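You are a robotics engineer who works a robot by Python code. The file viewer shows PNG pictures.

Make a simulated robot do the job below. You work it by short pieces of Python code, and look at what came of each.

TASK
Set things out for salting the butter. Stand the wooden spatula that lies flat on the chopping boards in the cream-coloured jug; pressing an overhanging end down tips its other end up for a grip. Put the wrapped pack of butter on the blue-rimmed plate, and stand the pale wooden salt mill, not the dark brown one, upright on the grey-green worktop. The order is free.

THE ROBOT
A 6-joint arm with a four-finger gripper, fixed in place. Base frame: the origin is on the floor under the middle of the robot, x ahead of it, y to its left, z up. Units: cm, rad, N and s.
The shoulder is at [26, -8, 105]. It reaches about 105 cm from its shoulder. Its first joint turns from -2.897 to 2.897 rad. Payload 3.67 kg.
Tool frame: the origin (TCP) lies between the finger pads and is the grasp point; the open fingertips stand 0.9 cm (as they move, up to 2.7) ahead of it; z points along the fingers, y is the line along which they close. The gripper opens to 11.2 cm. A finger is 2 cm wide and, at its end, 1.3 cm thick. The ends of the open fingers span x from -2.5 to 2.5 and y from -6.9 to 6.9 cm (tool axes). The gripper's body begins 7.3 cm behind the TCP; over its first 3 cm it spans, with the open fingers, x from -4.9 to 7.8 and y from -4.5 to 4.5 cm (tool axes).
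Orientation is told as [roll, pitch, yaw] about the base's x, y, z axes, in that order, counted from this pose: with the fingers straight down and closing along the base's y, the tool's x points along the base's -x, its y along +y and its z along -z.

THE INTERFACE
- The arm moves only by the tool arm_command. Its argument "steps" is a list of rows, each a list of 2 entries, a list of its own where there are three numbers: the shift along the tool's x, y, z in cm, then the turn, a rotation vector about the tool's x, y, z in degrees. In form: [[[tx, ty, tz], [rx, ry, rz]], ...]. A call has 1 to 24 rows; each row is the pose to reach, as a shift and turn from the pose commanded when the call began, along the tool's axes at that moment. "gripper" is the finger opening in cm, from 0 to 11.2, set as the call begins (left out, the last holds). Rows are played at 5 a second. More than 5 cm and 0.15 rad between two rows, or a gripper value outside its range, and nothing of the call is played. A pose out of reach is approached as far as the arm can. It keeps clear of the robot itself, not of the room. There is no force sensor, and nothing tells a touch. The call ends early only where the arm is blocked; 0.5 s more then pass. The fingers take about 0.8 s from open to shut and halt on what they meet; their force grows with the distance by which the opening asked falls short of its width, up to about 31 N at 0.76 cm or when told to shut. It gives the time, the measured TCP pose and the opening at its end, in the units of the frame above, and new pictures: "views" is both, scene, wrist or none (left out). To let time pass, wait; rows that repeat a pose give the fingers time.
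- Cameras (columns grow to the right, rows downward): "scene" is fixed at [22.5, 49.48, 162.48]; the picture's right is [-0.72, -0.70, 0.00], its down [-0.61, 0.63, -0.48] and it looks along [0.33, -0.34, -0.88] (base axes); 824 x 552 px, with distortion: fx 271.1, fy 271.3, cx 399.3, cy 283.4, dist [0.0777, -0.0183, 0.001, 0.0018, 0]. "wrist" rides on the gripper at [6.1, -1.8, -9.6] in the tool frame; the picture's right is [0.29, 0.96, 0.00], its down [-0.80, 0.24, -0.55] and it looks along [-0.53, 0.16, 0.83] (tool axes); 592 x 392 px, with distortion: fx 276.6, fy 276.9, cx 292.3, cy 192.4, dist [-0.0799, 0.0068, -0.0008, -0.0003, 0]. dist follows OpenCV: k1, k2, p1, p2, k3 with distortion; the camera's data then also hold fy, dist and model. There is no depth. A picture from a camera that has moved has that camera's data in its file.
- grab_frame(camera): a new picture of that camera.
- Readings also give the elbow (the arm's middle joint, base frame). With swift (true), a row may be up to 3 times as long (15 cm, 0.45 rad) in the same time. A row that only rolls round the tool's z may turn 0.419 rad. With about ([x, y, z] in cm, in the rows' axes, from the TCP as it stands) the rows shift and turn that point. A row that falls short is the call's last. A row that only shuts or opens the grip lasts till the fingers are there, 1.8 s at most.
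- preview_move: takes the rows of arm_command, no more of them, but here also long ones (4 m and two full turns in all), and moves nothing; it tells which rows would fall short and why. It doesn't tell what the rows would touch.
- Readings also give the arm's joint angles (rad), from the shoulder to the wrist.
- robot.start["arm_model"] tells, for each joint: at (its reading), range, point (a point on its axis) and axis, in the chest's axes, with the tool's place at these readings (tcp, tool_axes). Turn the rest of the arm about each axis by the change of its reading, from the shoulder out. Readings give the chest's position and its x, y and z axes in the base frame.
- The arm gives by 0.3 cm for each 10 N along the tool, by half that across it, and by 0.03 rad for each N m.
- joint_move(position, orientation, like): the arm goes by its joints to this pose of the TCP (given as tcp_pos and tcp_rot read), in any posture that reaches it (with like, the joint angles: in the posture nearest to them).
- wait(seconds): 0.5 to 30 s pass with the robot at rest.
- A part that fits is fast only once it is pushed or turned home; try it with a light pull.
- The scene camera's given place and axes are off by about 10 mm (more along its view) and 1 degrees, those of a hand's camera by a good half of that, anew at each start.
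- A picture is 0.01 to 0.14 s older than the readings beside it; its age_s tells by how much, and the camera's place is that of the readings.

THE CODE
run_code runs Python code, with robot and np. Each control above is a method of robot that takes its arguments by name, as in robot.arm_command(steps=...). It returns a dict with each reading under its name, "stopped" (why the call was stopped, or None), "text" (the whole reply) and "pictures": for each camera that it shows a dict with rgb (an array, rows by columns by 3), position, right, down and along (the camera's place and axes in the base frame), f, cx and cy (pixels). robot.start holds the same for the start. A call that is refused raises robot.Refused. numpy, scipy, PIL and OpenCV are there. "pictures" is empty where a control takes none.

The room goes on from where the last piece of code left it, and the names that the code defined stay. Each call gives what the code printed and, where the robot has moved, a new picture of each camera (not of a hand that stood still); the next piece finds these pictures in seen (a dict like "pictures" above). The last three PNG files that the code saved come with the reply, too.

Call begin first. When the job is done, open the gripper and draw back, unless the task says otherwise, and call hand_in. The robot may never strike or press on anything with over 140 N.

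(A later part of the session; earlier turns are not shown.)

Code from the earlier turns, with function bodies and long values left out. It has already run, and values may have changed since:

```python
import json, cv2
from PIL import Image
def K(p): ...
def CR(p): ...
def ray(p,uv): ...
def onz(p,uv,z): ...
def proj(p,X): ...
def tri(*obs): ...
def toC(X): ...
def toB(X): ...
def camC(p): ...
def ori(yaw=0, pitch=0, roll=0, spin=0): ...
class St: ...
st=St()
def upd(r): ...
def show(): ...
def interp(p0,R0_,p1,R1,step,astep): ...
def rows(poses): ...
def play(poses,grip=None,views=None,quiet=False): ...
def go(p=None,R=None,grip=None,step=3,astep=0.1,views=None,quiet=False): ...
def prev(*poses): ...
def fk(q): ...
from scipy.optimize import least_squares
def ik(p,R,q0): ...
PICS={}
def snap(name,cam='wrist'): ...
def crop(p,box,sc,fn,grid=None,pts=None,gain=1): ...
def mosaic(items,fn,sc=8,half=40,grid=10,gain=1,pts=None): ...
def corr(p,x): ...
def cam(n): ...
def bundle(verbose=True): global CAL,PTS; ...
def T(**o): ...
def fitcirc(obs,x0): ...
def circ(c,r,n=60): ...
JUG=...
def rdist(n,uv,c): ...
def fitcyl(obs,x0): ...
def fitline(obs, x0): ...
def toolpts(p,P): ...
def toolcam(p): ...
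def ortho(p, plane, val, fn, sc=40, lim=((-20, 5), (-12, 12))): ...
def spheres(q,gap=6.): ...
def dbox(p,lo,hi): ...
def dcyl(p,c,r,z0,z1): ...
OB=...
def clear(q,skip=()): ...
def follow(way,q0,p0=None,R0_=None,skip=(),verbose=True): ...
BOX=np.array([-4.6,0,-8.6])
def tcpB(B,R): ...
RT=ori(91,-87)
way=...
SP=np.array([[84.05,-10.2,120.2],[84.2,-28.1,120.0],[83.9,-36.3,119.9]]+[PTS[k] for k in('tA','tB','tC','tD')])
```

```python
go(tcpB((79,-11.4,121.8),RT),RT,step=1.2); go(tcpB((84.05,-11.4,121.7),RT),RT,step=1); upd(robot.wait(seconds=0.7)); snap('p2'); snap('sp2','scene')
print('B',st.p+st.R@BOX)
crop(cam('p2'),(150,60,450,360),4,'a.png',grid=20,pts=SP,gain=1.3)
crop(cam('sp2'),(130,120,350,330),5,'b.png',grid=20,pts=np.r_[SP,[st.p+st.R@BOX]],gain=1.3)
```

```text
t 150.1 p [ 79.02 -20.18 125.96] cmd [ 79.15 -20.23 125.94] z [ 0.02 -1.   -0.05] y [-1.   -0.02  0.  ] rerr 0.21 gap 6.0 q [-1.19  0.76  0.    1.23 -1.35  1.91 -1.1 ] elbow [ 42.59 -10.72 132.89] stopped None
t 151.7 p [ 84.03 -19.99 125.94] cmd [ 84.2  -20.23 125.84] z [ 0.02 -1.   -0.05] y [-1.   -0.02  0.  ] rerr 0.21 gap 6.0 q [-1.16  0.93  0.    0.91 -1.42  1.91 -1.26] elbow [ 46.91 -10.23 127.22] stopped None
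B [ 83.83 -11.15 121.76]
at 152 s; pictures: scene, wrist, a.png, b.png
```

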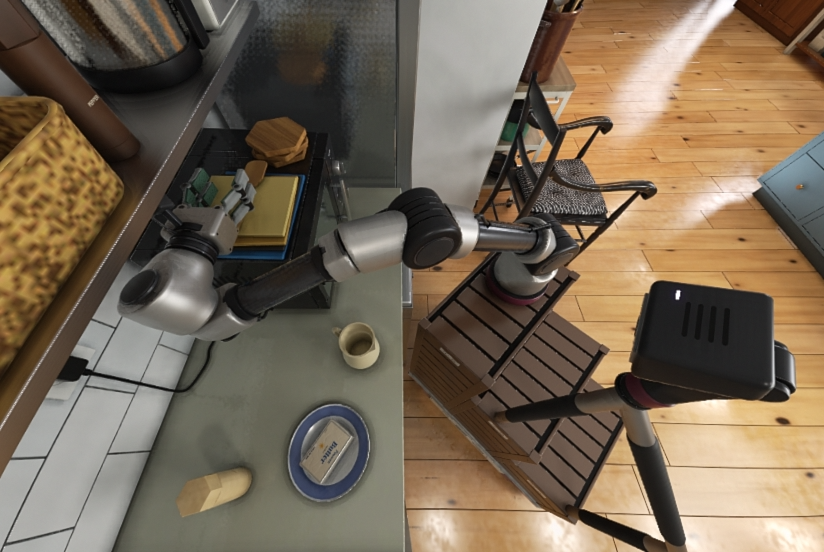

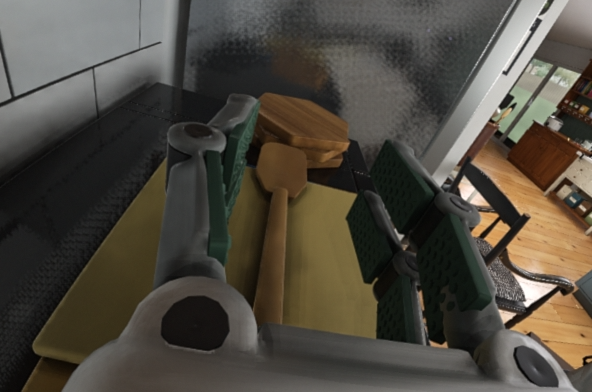

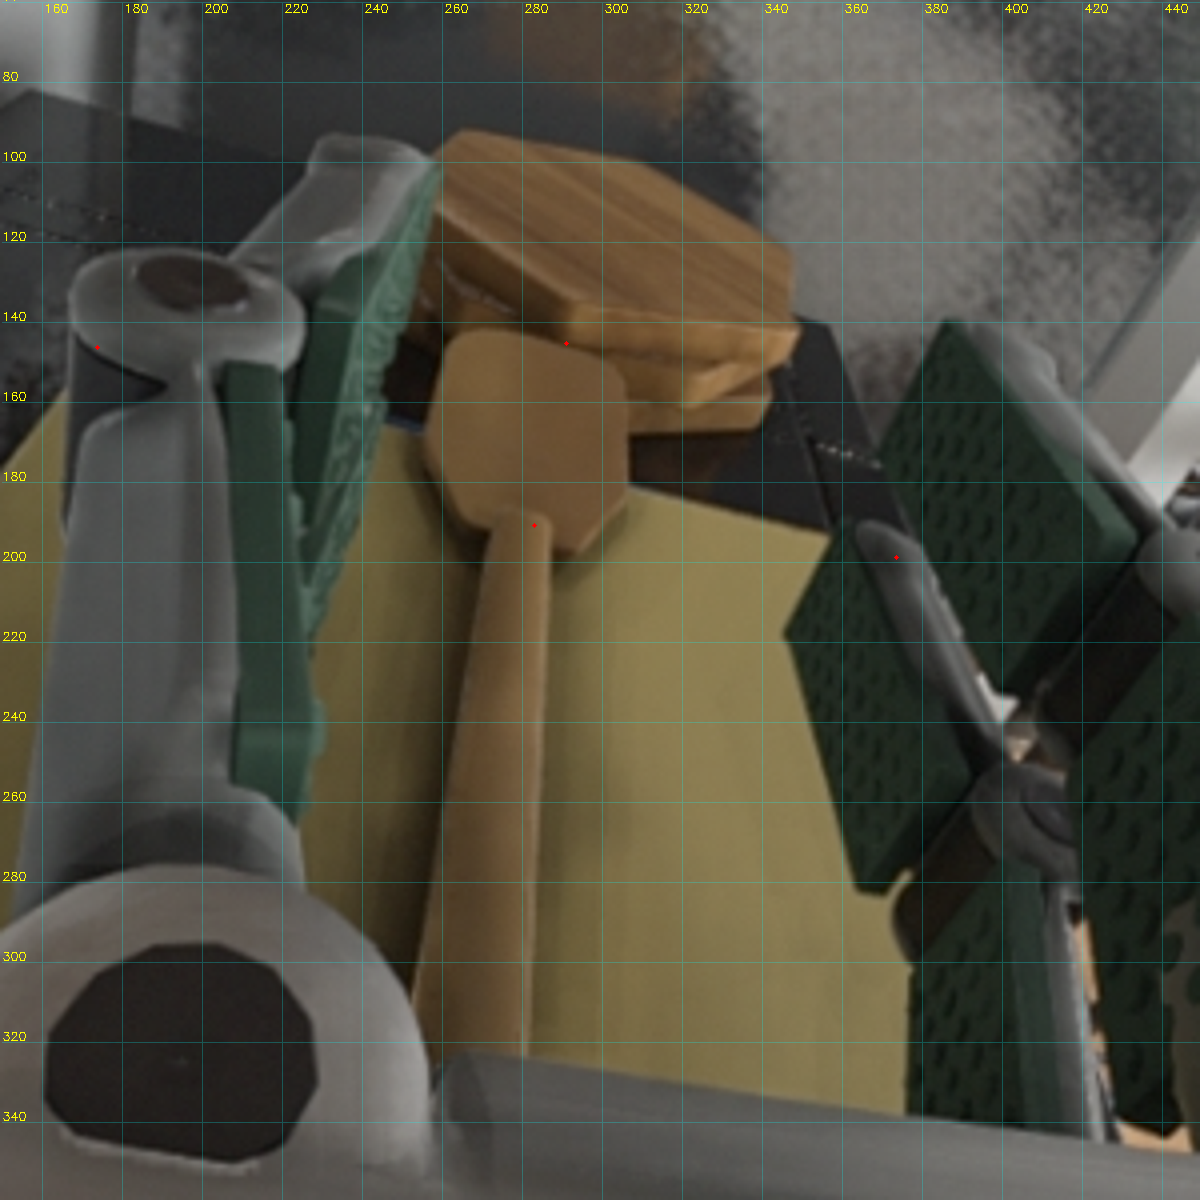

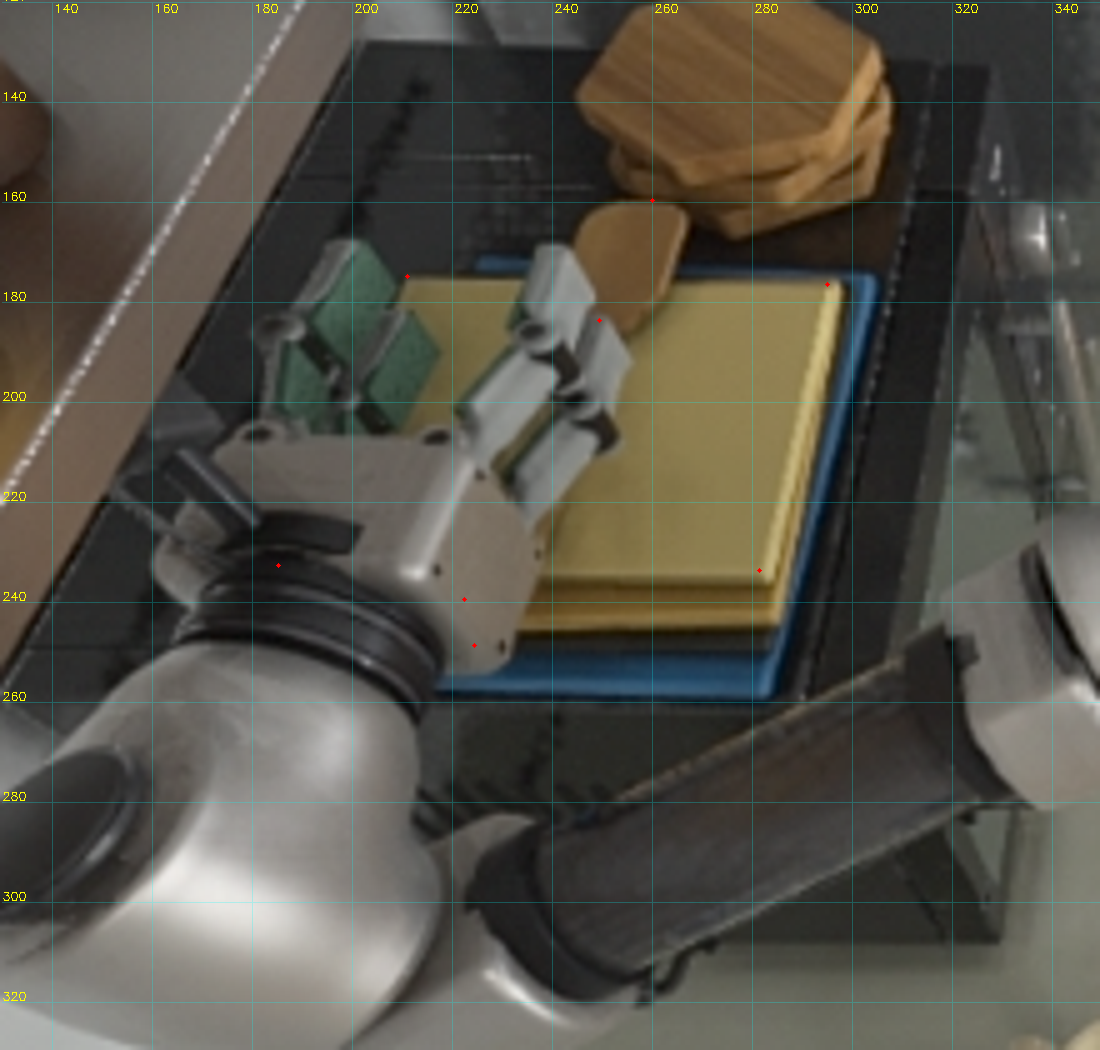

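```python
for uv in [(254,300),(281.5,300),(270,200),(287,200),(256,168),(307,178),(282,144)]: print(uv,onz(cam('p2'),uv,119.75))
ims=[]
for zb in (121.0,120.5,120.1,119.8):
    go(tcpB((84.3,-11.6,zb),RT),RT,step=0.4,quiet=True); upd(robot.wait(seconds=0.6)); p=snap('q%s'%zb); print(zb,'B',st.p+st.R@BOX,'tcp',st.p)
    crop(cam(p),(210,60,390,340),2,'t.png',grid=20,pts=SP,gain=1.3); ims.append(np.array(Image.open('t.png')))
Image.fromarray(np.hstack(ims)).save('a.png')
```

```text
(254, 300) [ 85.01 -18.59 119.75]
(281.5, 300) [ 83.57 -18.91 119.75]
(270, 200) [ 85.06 -26.89 119.75]
(287, 200) [ 83.77 -27.42 119.75]
(256, 168) [ 86.69 -30.63 119.75]
(307, 178) [ 82.15 -31.26 119.75]
(282, 144) [ 84.83 -36.31 119.75]
121.0 B [ 84.26 -11.32 121.  ] tcp [ 84.43 -20.13 125.18]
120.5 B [ 84.21 -11.41 120.49] tcp [ 84.36 -20.23 124.67]
120.1 B [ 84.1  -11.31 120.13] tcp [ 84.25 -20.15 124.25]
119.8 B [ 84.27 -11.51 119.87] tcp [ 84.41 -20.34 124.01]
at 158 s; pictures: scene, wrist, t.png, a.png
```

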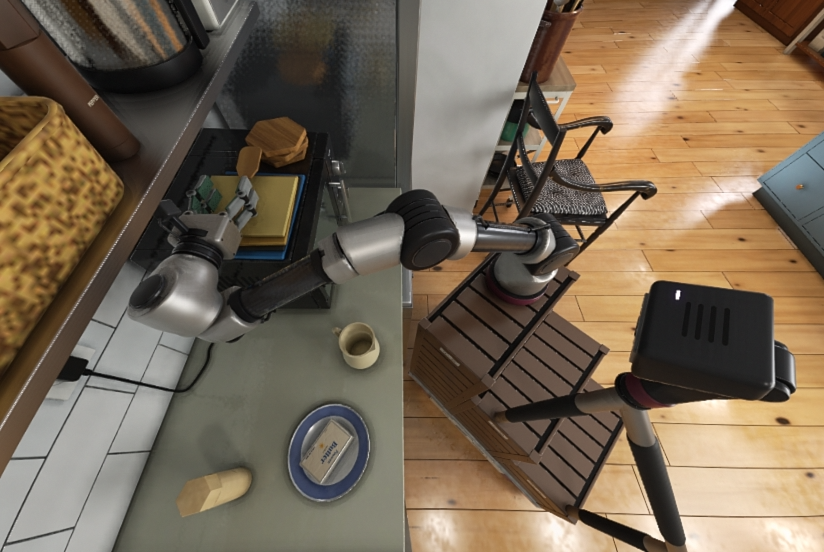

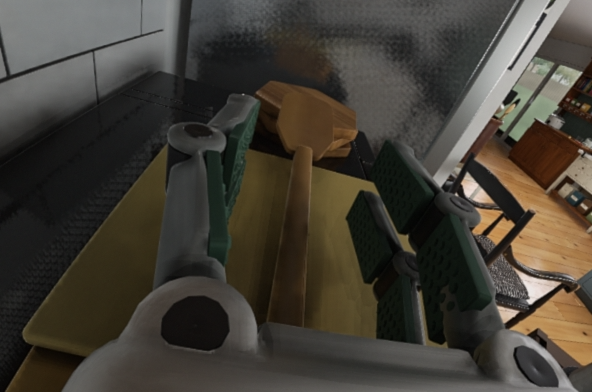

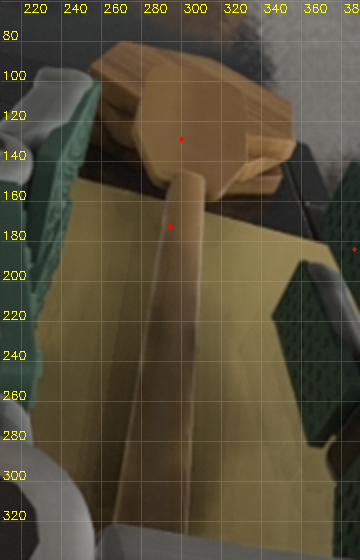

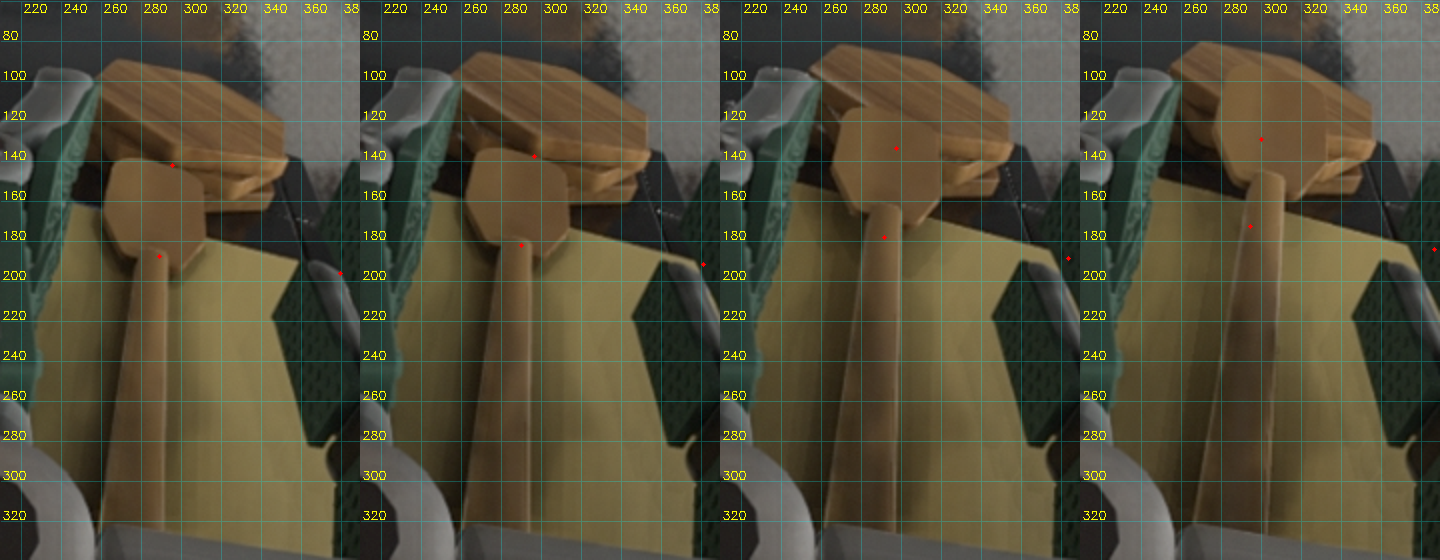

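```python
PIV=np.array([84.3,-14.9,119.1])
def spat(th,s,off=0.6):
    t=np.radians(th); return PIV+np.array([0.012*s,-s*np.cos(t)+off*np.sin(t),s*np.sin(t)+off*np.cos(t)])
def tilt(n,uv):
    r=least_squares(lambda x:(proj(cam(n),spat(x[0],13.25,1.0)+[x[1],0,0])[0]-uv),[5,0]); return r.x
print(tilt('q120.5',(286.5,179)),tilt('q120.1',(293.5,161.5)),tilt('q119.8',(303,145)))
ims=[]
for zb in (119.5,119.25):
    go(tcpB((84.3,-11.6,zb),RT),RT,step=0.2,quiet=True); upd(robot.wait(seconds=0.6)); p=snap('q%s'%zb); print(zb,'B',st.p+st.R@BOX,'tcp',st.p)
    crop(cam(p),(210,20,400,340),3,'t.png',grid=20,pts=np.array([spat(t,13.25,1) for t in range(0,30,5)]),gain=1.3); ims.append(np.array(Image.open('t.png')))
Image.fromarray(np.hstack(ims)).save('a.png')
snap('sp3','scene'); crop(cam('sp3'),(130,100,350,310),5,'b.png',grid=20,pts=np.array([spat(t,13.25,1) for t in range(0,30,5)]),gain=1.3)
```

```text
[0.09 0.07] [5.91 0.01] [10.42 -0.13]
119.5 B [ 84.37 -11.38 119.62] tcp [ 84.54 -20.21 123.76]
119.25 B [ 84.04 -11.45 119.31] tcp [ 84.23 -20.27 123.46]
at 160 s; pictures: scene, wrist, t.png, a.png, b.png
```

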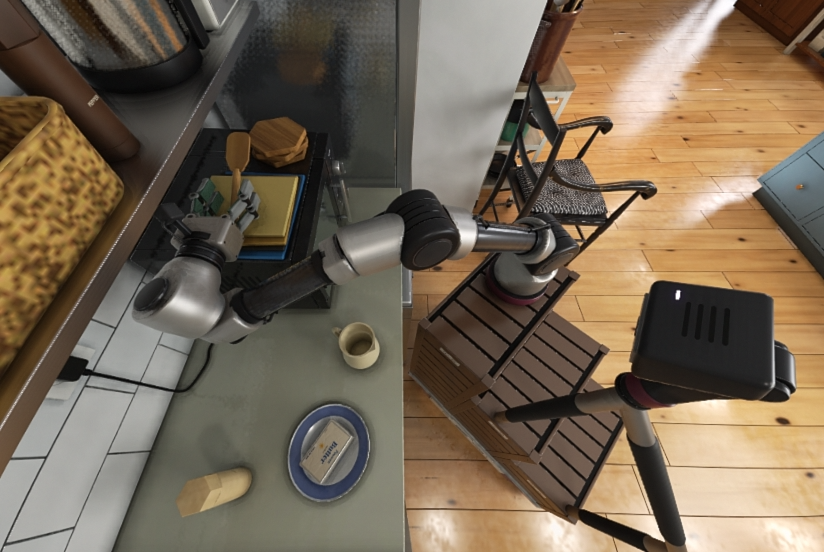

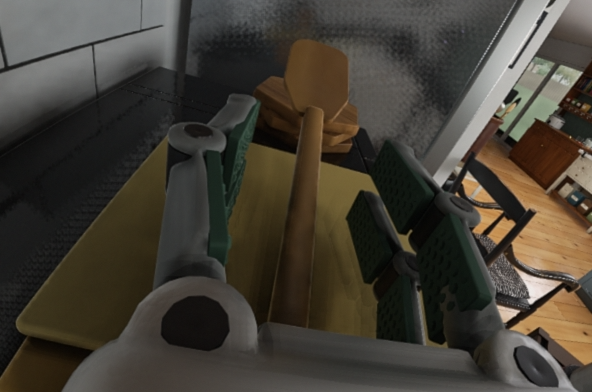

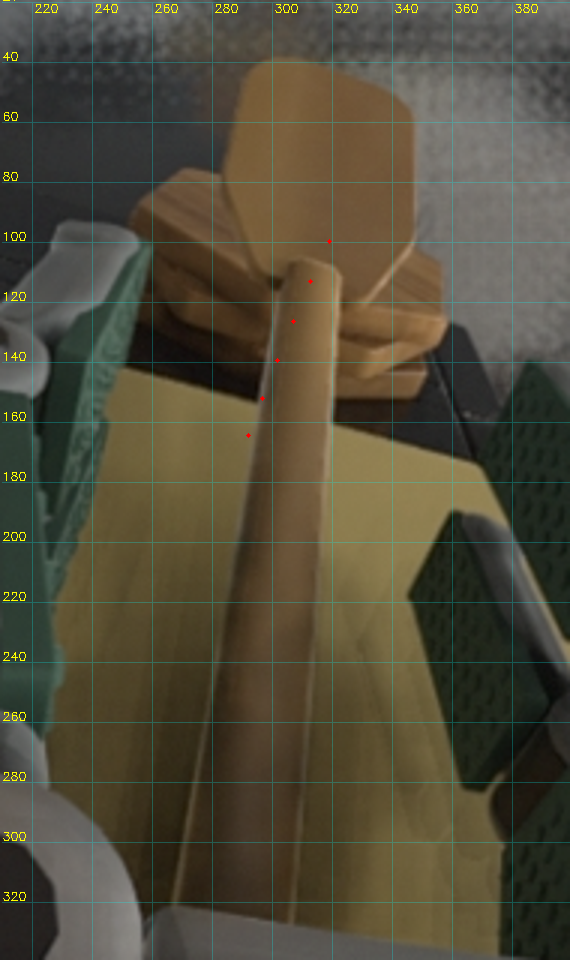

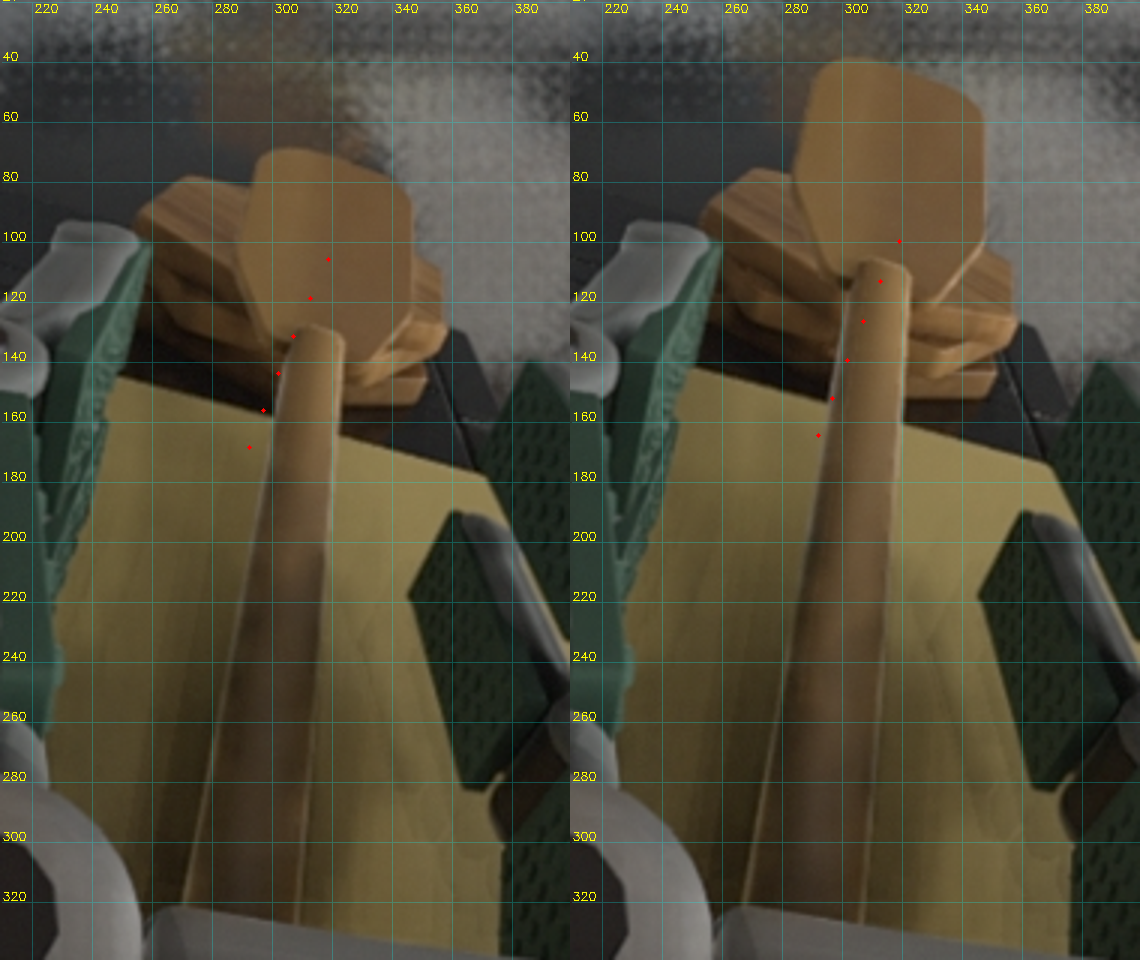

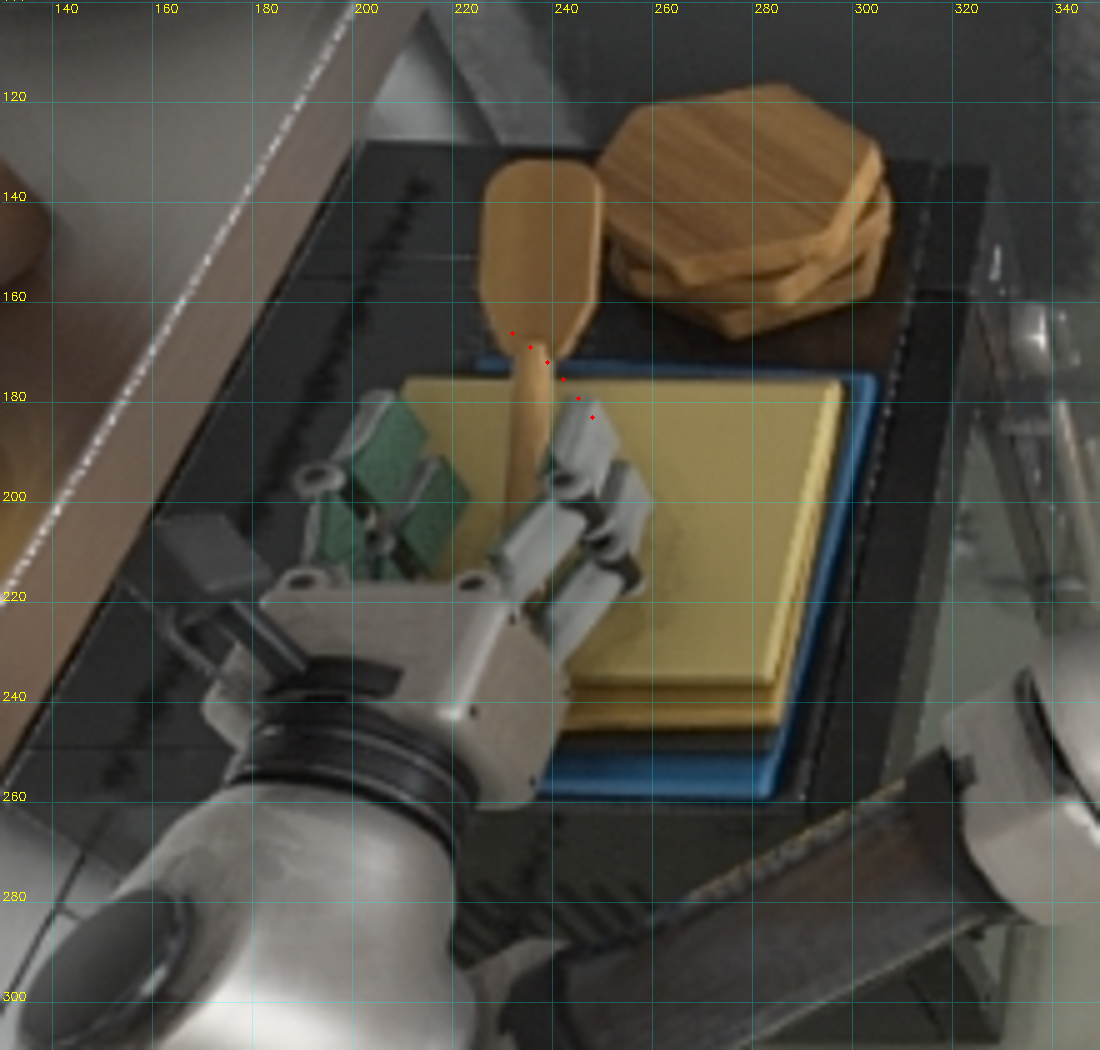

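```python
nk,e=tri((cam('q119.25'),(313.5,106)),(cam('sp3'),(236,168.3))); tp,e2=tri((cam('q119.25'),(319,41)),(cam('sp3'),(238,131.5))); print(nk,e,tp,e2)
toT=lambda X:(np.array(X)-st.p)@st.R
print('neck',toT(nk),'tip',toT(tp))
for sdist in (2,4,6,8): print(sdist,toT(spat(21.5,sdist,0.62)))
```

```text
[ 84.46 -27.17 124.78] [0.19 0.19] [ 84.73 -34.88 127.47] [0.14 0.14]
neck [ 1.68 -0.08  6.82] tip [ 4.76 -0.2  14.39]
2 [-3.24 -0.18 -3.57]
4 [-2.41 -0.16 -1.75]
6 [-1.58 -0.15  0.07]
8 [-0.75 -0.13  1.89]
at 160 s; pictures: none, as the robot has not moved
```

```python
go(grip=2.6,quiet=True); robot.wait(seconds=0.5); snap('g1'); go(grip=0.4); upd(robot.wait(seconds=0.6)); show(); snap('g2'); snap('sp4','scene')
crop(cam('g1'),(200,20,420,340),3,'a.png',grid=20,gain=1.3); crop(cam('sp4'),(130,100,350,310),5,'b.png',grid=20,gain=1.3)
```

```text
t 162.4 p [ 84.3  -20.28 123.52] cmd [ 84.45 -20.43 123.39] z [ 0.02 -1.   -0.05] y [-1.   -0.02  0.  ] rerr 0.29 gap 1.24 q [-1.16  0.94  0.    0.95 -1.4   1.9  -1.21] elbow [ 47.1   -9.94 126.71] stopped None
t 163.0 p [ 84.3  -20.28 123.52] cmd [ 84.45 -20.43 123.39] z [ 0.02 -1.   -0.05] y [-1.   -0.02  0.  ] rerr 0.29 gap 1.24 q [-1.16  0.94  0.    0.95 -1.4   1.9  -1.21] elbow [ 46.91  -9.98 126.84] stopped None
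at 163 s; pictures: scene, wrist, a.png, b.png
```

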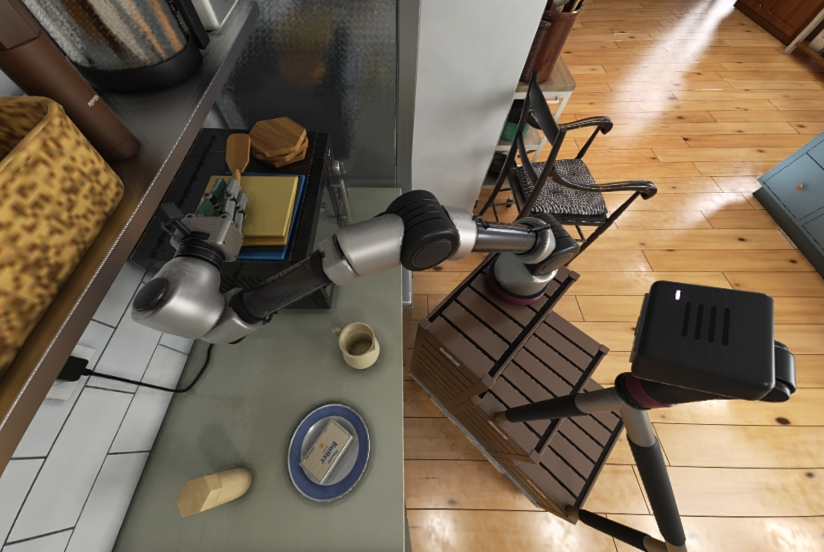

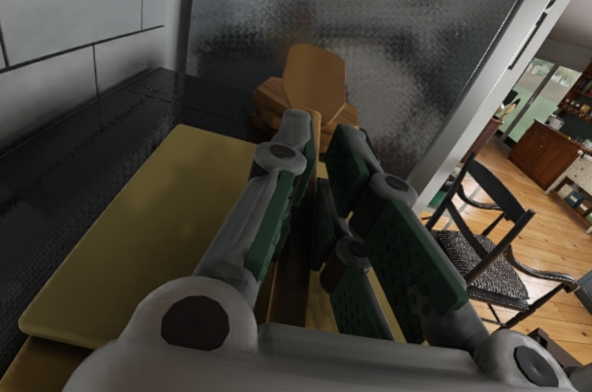

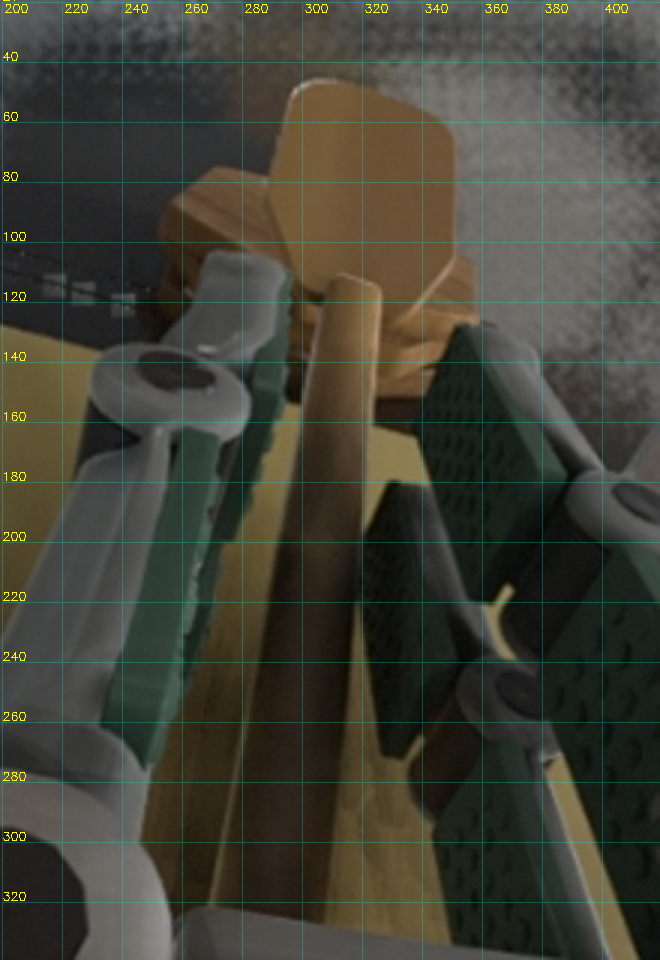

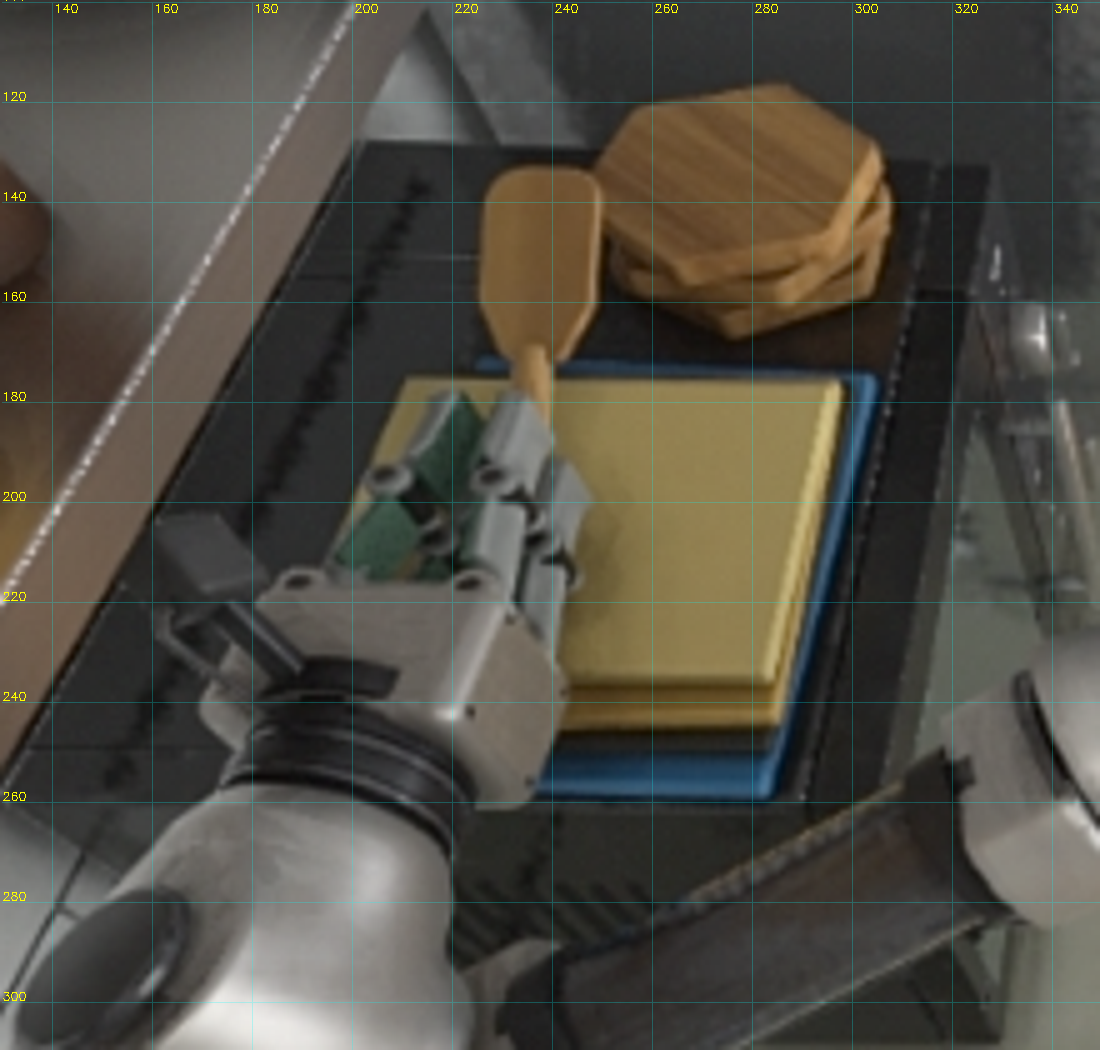

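```python
p0=st.cp.copy()
go(p0+[0,0,2.4],step=0.6); robot.wait(seconds=0.6); snap('g3')
a=cv2.cvtColor(PICS['g3']['rgb'],cv2.COLOR_RGB2GRAY); 
crop(cam('g3'),(200,20,420,340),3,'a.png',grid=20,gain=1.3)
```

```text
t 164.3 p [ 84.41 -20.14 125.84] cmd [ 84.45 -20.43 125.79] z [ 0.02 -1.   -0.05] y [-1.   -0.02  0.01] rerr 0.37 gap 1.24 q [-1.16  0.94  0.    0.9  -1.42  1.91 -1.27] elbow [ 47.14 -10.14 126.94] stopped None
at 165 s; pictures: scene, wrist, a.png
```

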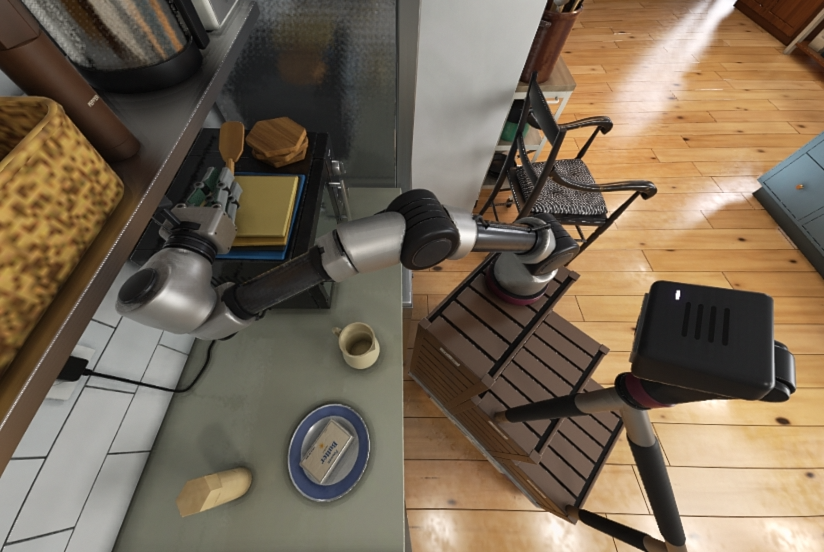

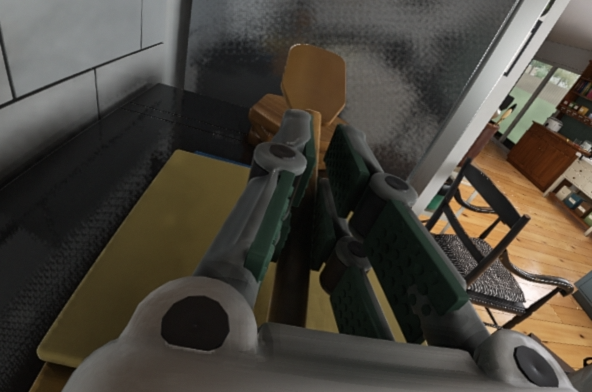

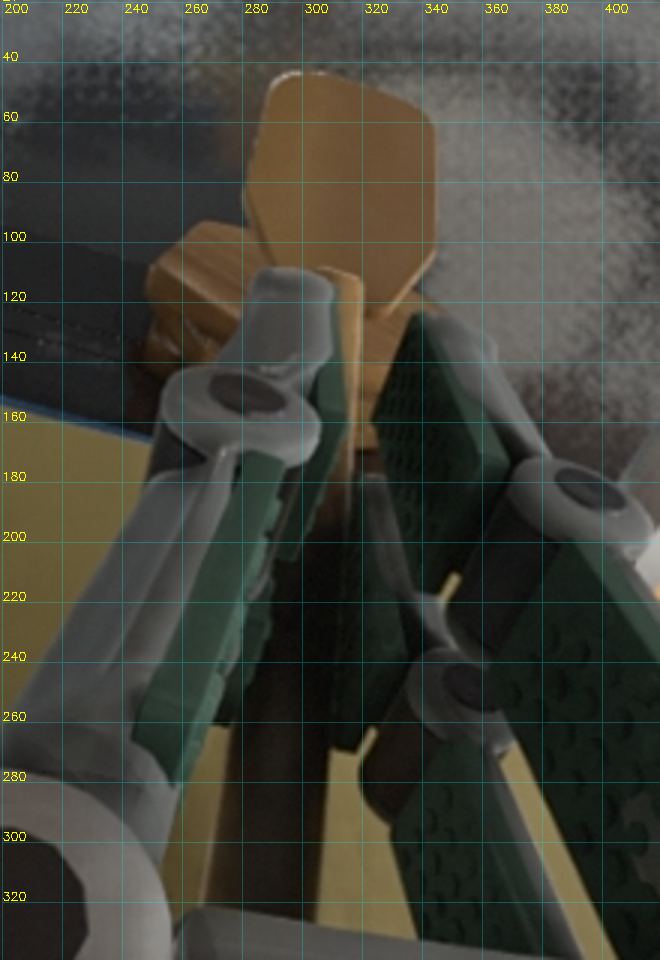

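```python
way=[((76,-20.4,126),RT),((66,-19,127.5),RT),((62,-10,128),ori(91,-55)),((61,-1,127),ori(80,-10)),((60,0.5,123),ori(60,23.3))]
_=follow(way,st.q)
go(*way[0],step=1.2,quiet=True); go(*way[1],step=2,quiet=True); robot.wait(seconds=0.5); snap('h1'); snap('sh4','scene')
go(*way[2],step=2,astep=0.07,quiet=True); robot.wait(seconds=0.5); snap('h2'); snap('sh5','scene')
go(*way[3],step=2,astep=0.07,quiet=True); go(*way[4],step=2,astep=0.07); upd(robot.wait(seconds=0.7)); snap('h3'); snap('sh6','scene')
TIP=np.array([4.5,-0.2,14.6]); NECK=np.array([1.45,-.08,6.9])
mosaic([(cam(n),proj(cam(n),toolpts(PICS[n],[(TIP+NECK)/2]))[0]) for n in('sh4','sh5','sh6','h3')],'a.png',sc=6,half=50,gain=1.2)
for n in('sh4','sh5','sh6','h3'): print(n,proj(cam(n),toolpts(PICS[n],[TIP,NECK])).ravel())
```

```text
[ 76.  -20.4 126. ] q [-1.21  0.68  0.    1.37 -1.32  1.91 -1.03] err 0.00 dq 0.20 min|q5| 1.91 worst (np.float64(1.3), 'cam', 'shelf') end (np.float64(2.7), 'box', 'boards')
[ 66.  -19.  127.5] q [-1.31  0.47  0.    1.7  -1.22  1.96 -0.89] err 0.00 dq 0.09 min|q5| 1.92 worst (np.float64(3.2), 'box', 'boards') end (np.float64(6.7), 'elbow', 'head')
[ 62. -10. 128.] q [-1.46  0.4   0.    1.43 -0.76  1.93 -0.94] err 0.00 dq 0.08 min|q5| 1.93 worst (np.float64(5.3), 'elbow2', 'head') end (np.float64(5.3), 'elbow2', 'head')
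[ 61.  -1. 127.] q [-1.4   0.34  0.    1.19 -0.12  1.74 -0.78] err 0.00 dq 0.07 min|q5| 1.74 worst (np.float64(5.4), 'elbow', 'head') end (np.float64(6.7), 'wrist', 'scam')
[ 60.    0.5 123. ] q [-1.29  0.08  0.    1.62  0.23  1.1  -0.6 ] err 0.00 dq 0.10 min|q5| 1.10 worst (np.float64(7.3), 'wrist', 'scam') end (np.float64(12.9), 'fore', 'head')
t 176.8 p [ 59.95   0.46 122.98] cmd [ 60.    0.5 123. ] z [ 0.2   0.34 -0.92] y [-0.86  0.5   0.  ] rerr 0.32 gap 1.24 q [-1.29  0.07  0.    1.62  0.22  1.11 -0.59] elbow [ 19.33 -20.21 146.96] stopped None
sh4 [321.06 118.21 320.53 157.38]
sh5 [344.47 186.49 339.82 208.73]
sh6 [350.71 331.11 345.16 315.48]
h3 [315.41  41.52 308.89 106.79]
at 178 s; pictures: scene, wrist, t.png, a.png
```

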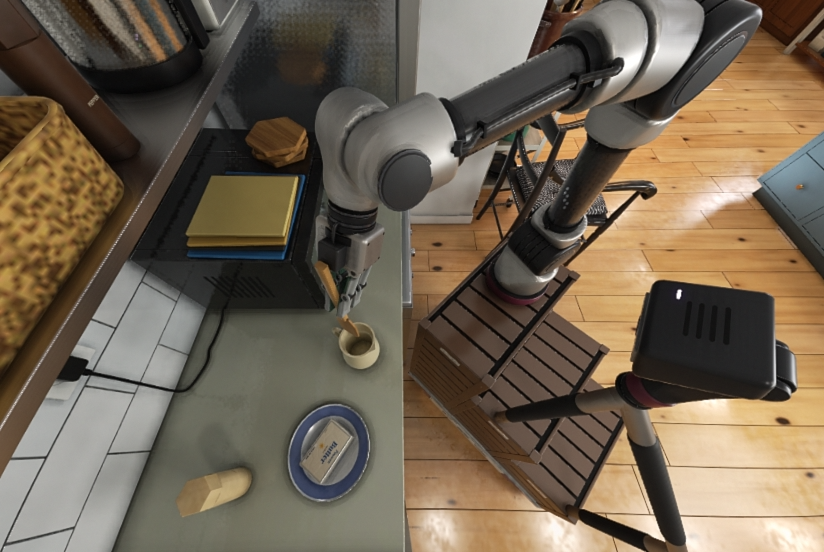

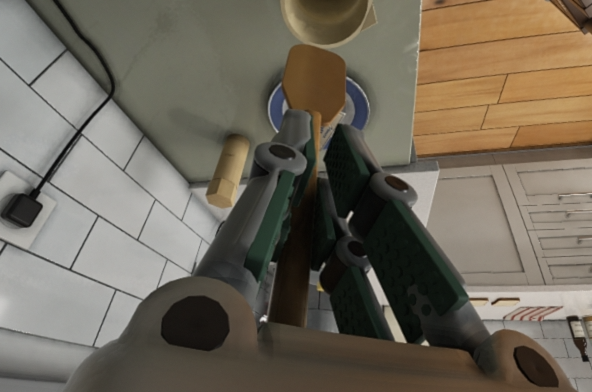

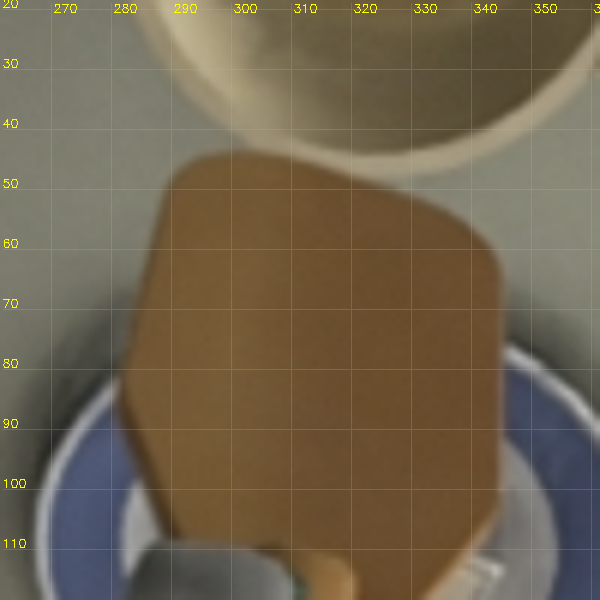

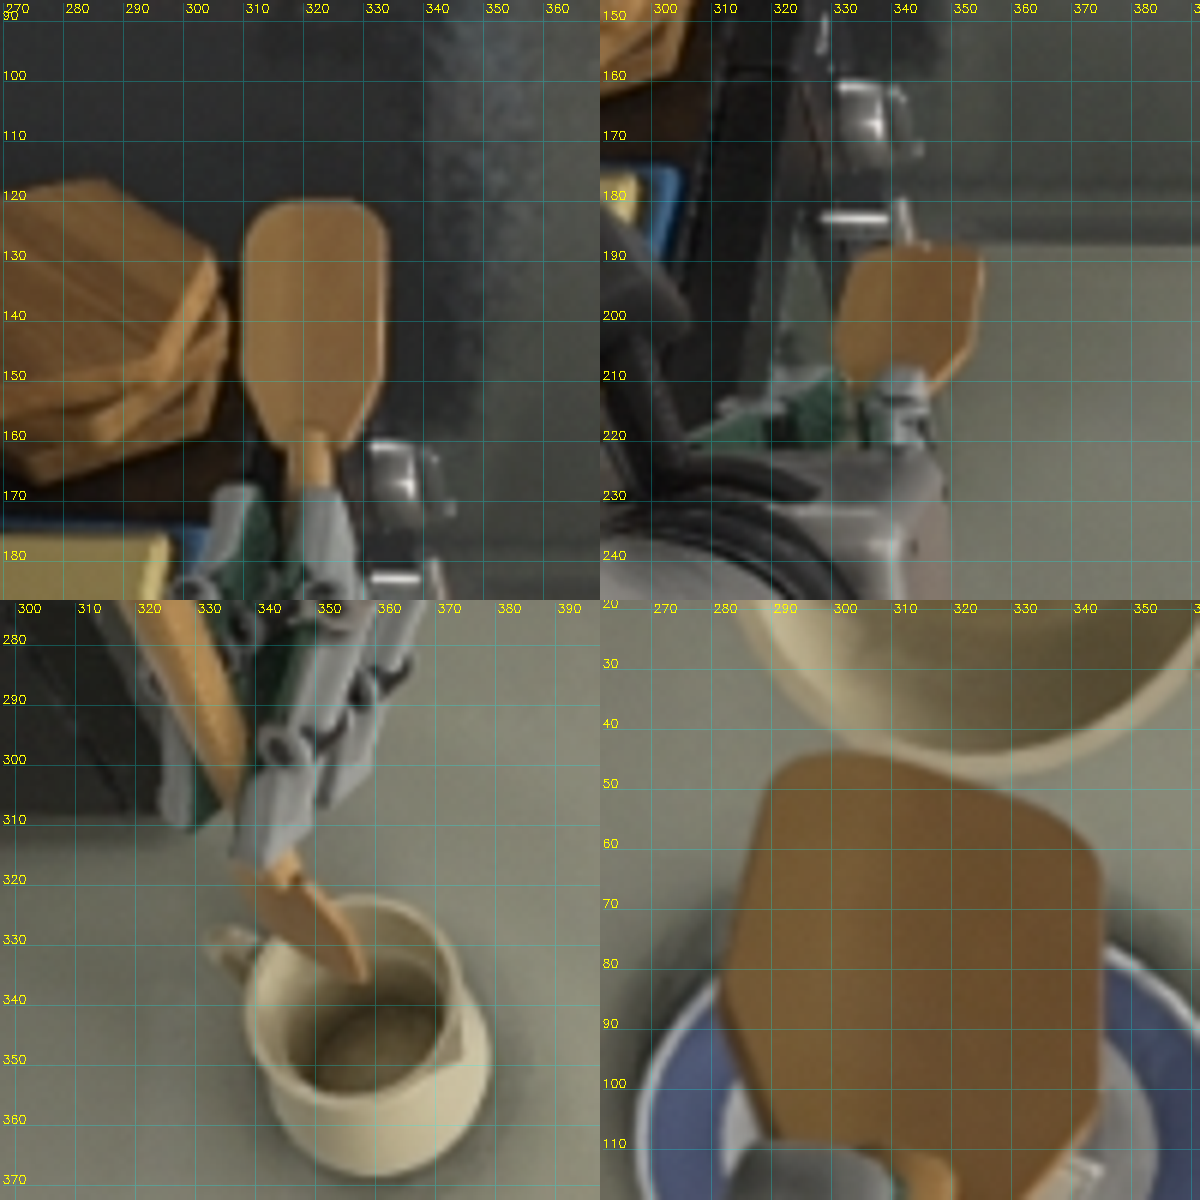

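```python
TIP,e=tri(*[(toolcam(PICS[n]),uv) for n,uv in dict(sh4=(322.3,119.7),sh5=(344.5,187),sh6=(351.5,332.5),h3=(318,47.5)).items()]);print(TIP,e)
NECK,e=tri(*[(toolcam(PICS[n]),uv) for n,uv in dict(sh4=(321,158.3),h3=(310,109.5)).items()]);print(NECK,e)
print('neck circle',fitcirc(dict(w4=[(290.5,68),(316,42.7),(343,66),(315,95),(298,87),(335,86)],s0=[(344.5,347),(350,336),(360,331.7),(370,334.5)]),[60.6,1.4,98.7,3.3]))
Rj=ori(60,23.3); d=Rj@(TIP-NECK); print(d/np.linalg.norm(d))
JC=np.array([60.63,1.42])
def tcpT(t,R): return np.array(t,float)-R@TIP
go(tcpT((JC[0],JC[1],103.2),Rj),Rj,step=1.2); upd(robot.wait(seconds=0.7)); snap('h4'); snap('sh7','scene'); print('tip',st.p+st.R@TIP)
JP=np.r_[circ(JUG,JUG[3]),[st.p+st.R@TIP]]
crop(cam('h4'),(220,0,420,140),5,'a.png',grid=20,pts=JP,gain=1.2); crop(cam('sh7'),(300,270,410,380),8,'b.png',grid=20,pts=JP,gain=1.2)
```

```text
[ 4.28  0.03 14.52] [0.03 0.25 0.14 0.17]
[1.36 0.01 6.74] [0.01 0.01]
neck circle (array([60.48,  1.47, 96.49,  3.43]), np.float64(0.11980389937326795))
[ 0.02  0.04 -1.  ]
t 179.6 p [ 59.66   0.03 118.23] cmd [ 59.75  -0.16 118.23] z [ 0.19  0.34 -0.92] y [-0.87  0.5   0.  ] rerr 0.25 gap 1.24 q [-1.28  0.08  0.    1.74  0.24  0.99 -0.63] elbow [ 19.68 -20.41 147.24] stopped None
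tip [ 60.48   1.61 103.21]
at 180 s; pictures: scene, wrist, a.png, b.png
```

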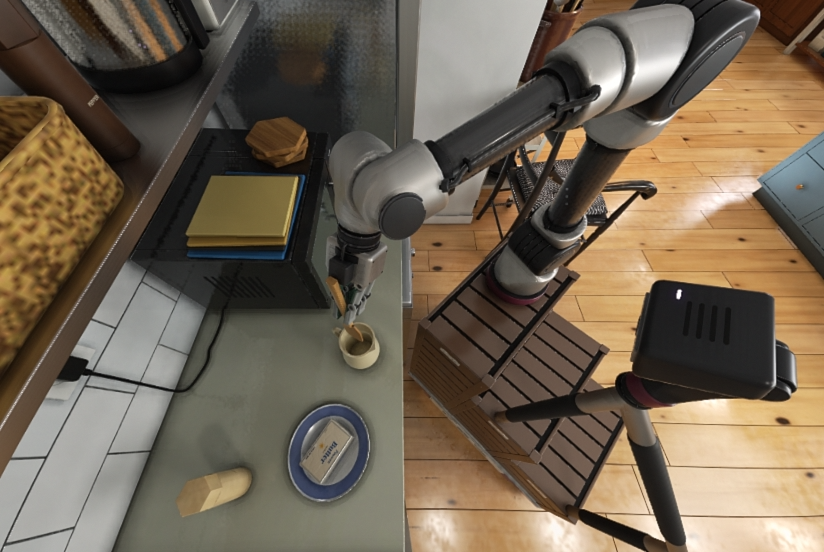

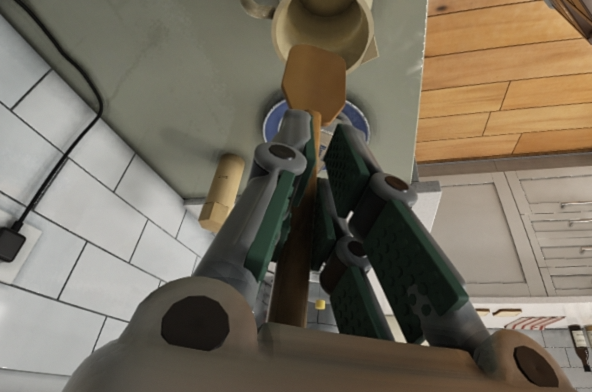

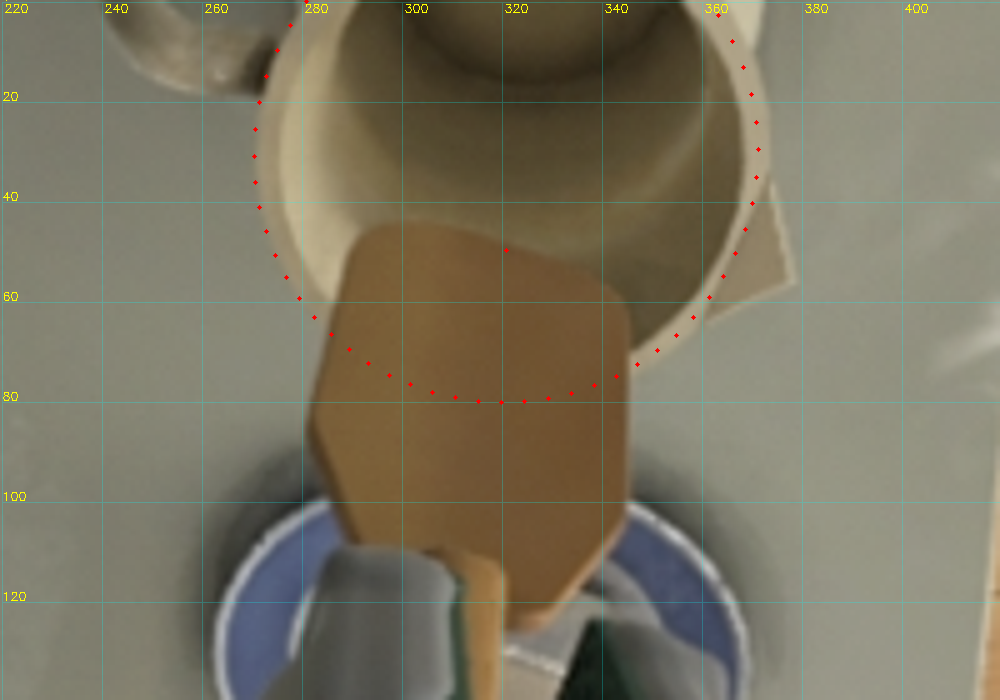

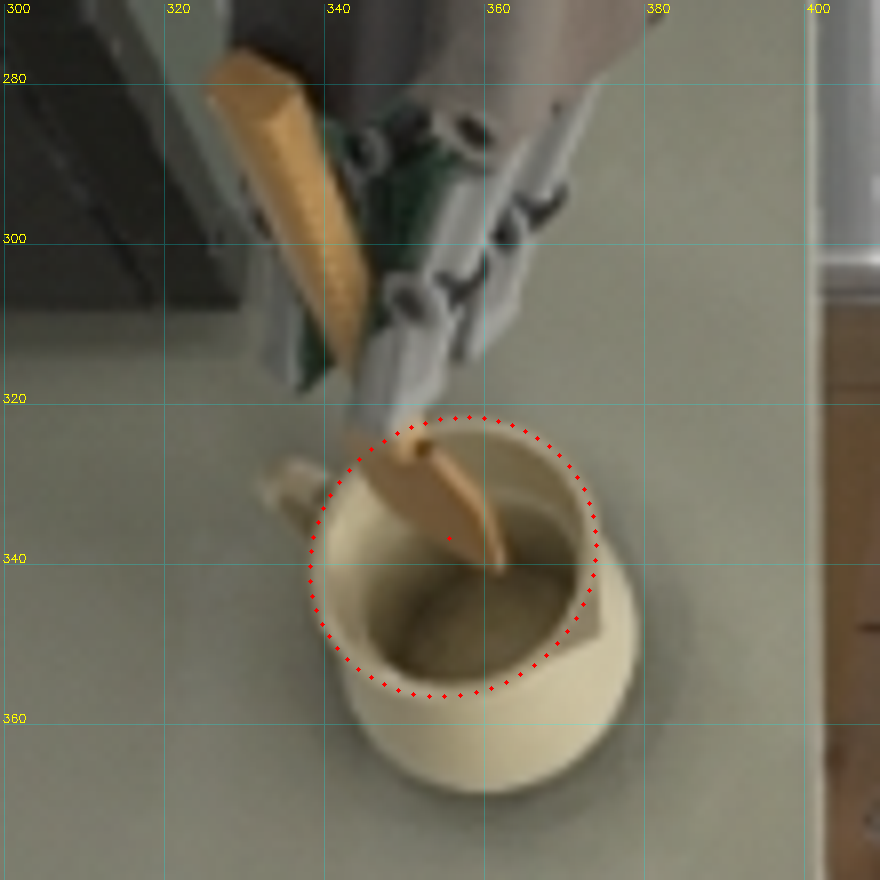

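```python
hd=np.array([np.cos(np.radians(60)),np.sin(np.radians(60)),0]); J0=np.array([60.7,1.3,0])
def tipmove(t,R,step=0.8,astep=0.03):
    t0=st.cp+st.cR@TIP
    return play([(tt-RR@TIP,RR) for tt,RR in interp(t0,st.cR,np.array(t,float),R,step,astep)],quiet=True)
tipmove(J0+[0,0,97],Rj); robot.wait(seconds=0.5); snap('h5')
tipmove(J0+[0,0,93],ori(60,21)); tipmove(J0-0.4*hd+[0,0,90.9],ori(60,10),step=0.4); upd(robot.wait(seconds=0.7)); show(); print('tip',st.p+st.R@TIP)
snap('h6'); snap('sh8','scene')
JP=np.r_[circ(JUG,JUG[3]),[st.p+st.R@TIP]]
crop(cam('h6'),(180,0,460,260),4,'a.png',grid=20,pts=JP,gain=1.3); crop(cam('sh8'),(300,280,410,390),8,'b.png',grid=20,pts=JP,gain=1.2)
```

```text
t 186.8 p [ 61.33   2.61 105.91] cmd [ 61.37   2.41 105.94] z [ 0.09  0.15 -0.98] y [-0.86  0.5   0.  ] rerr 0.19 gap 1.24 q [-1.37  0.3   0.    1.77  0.09  0.92 -0.5 ] elbow [ 26.54 -14.9  144.48] stopped None
tip [60.44  1.17 90.87]
at 187 s; pictures: scene, wrist, a.png, b.png
```

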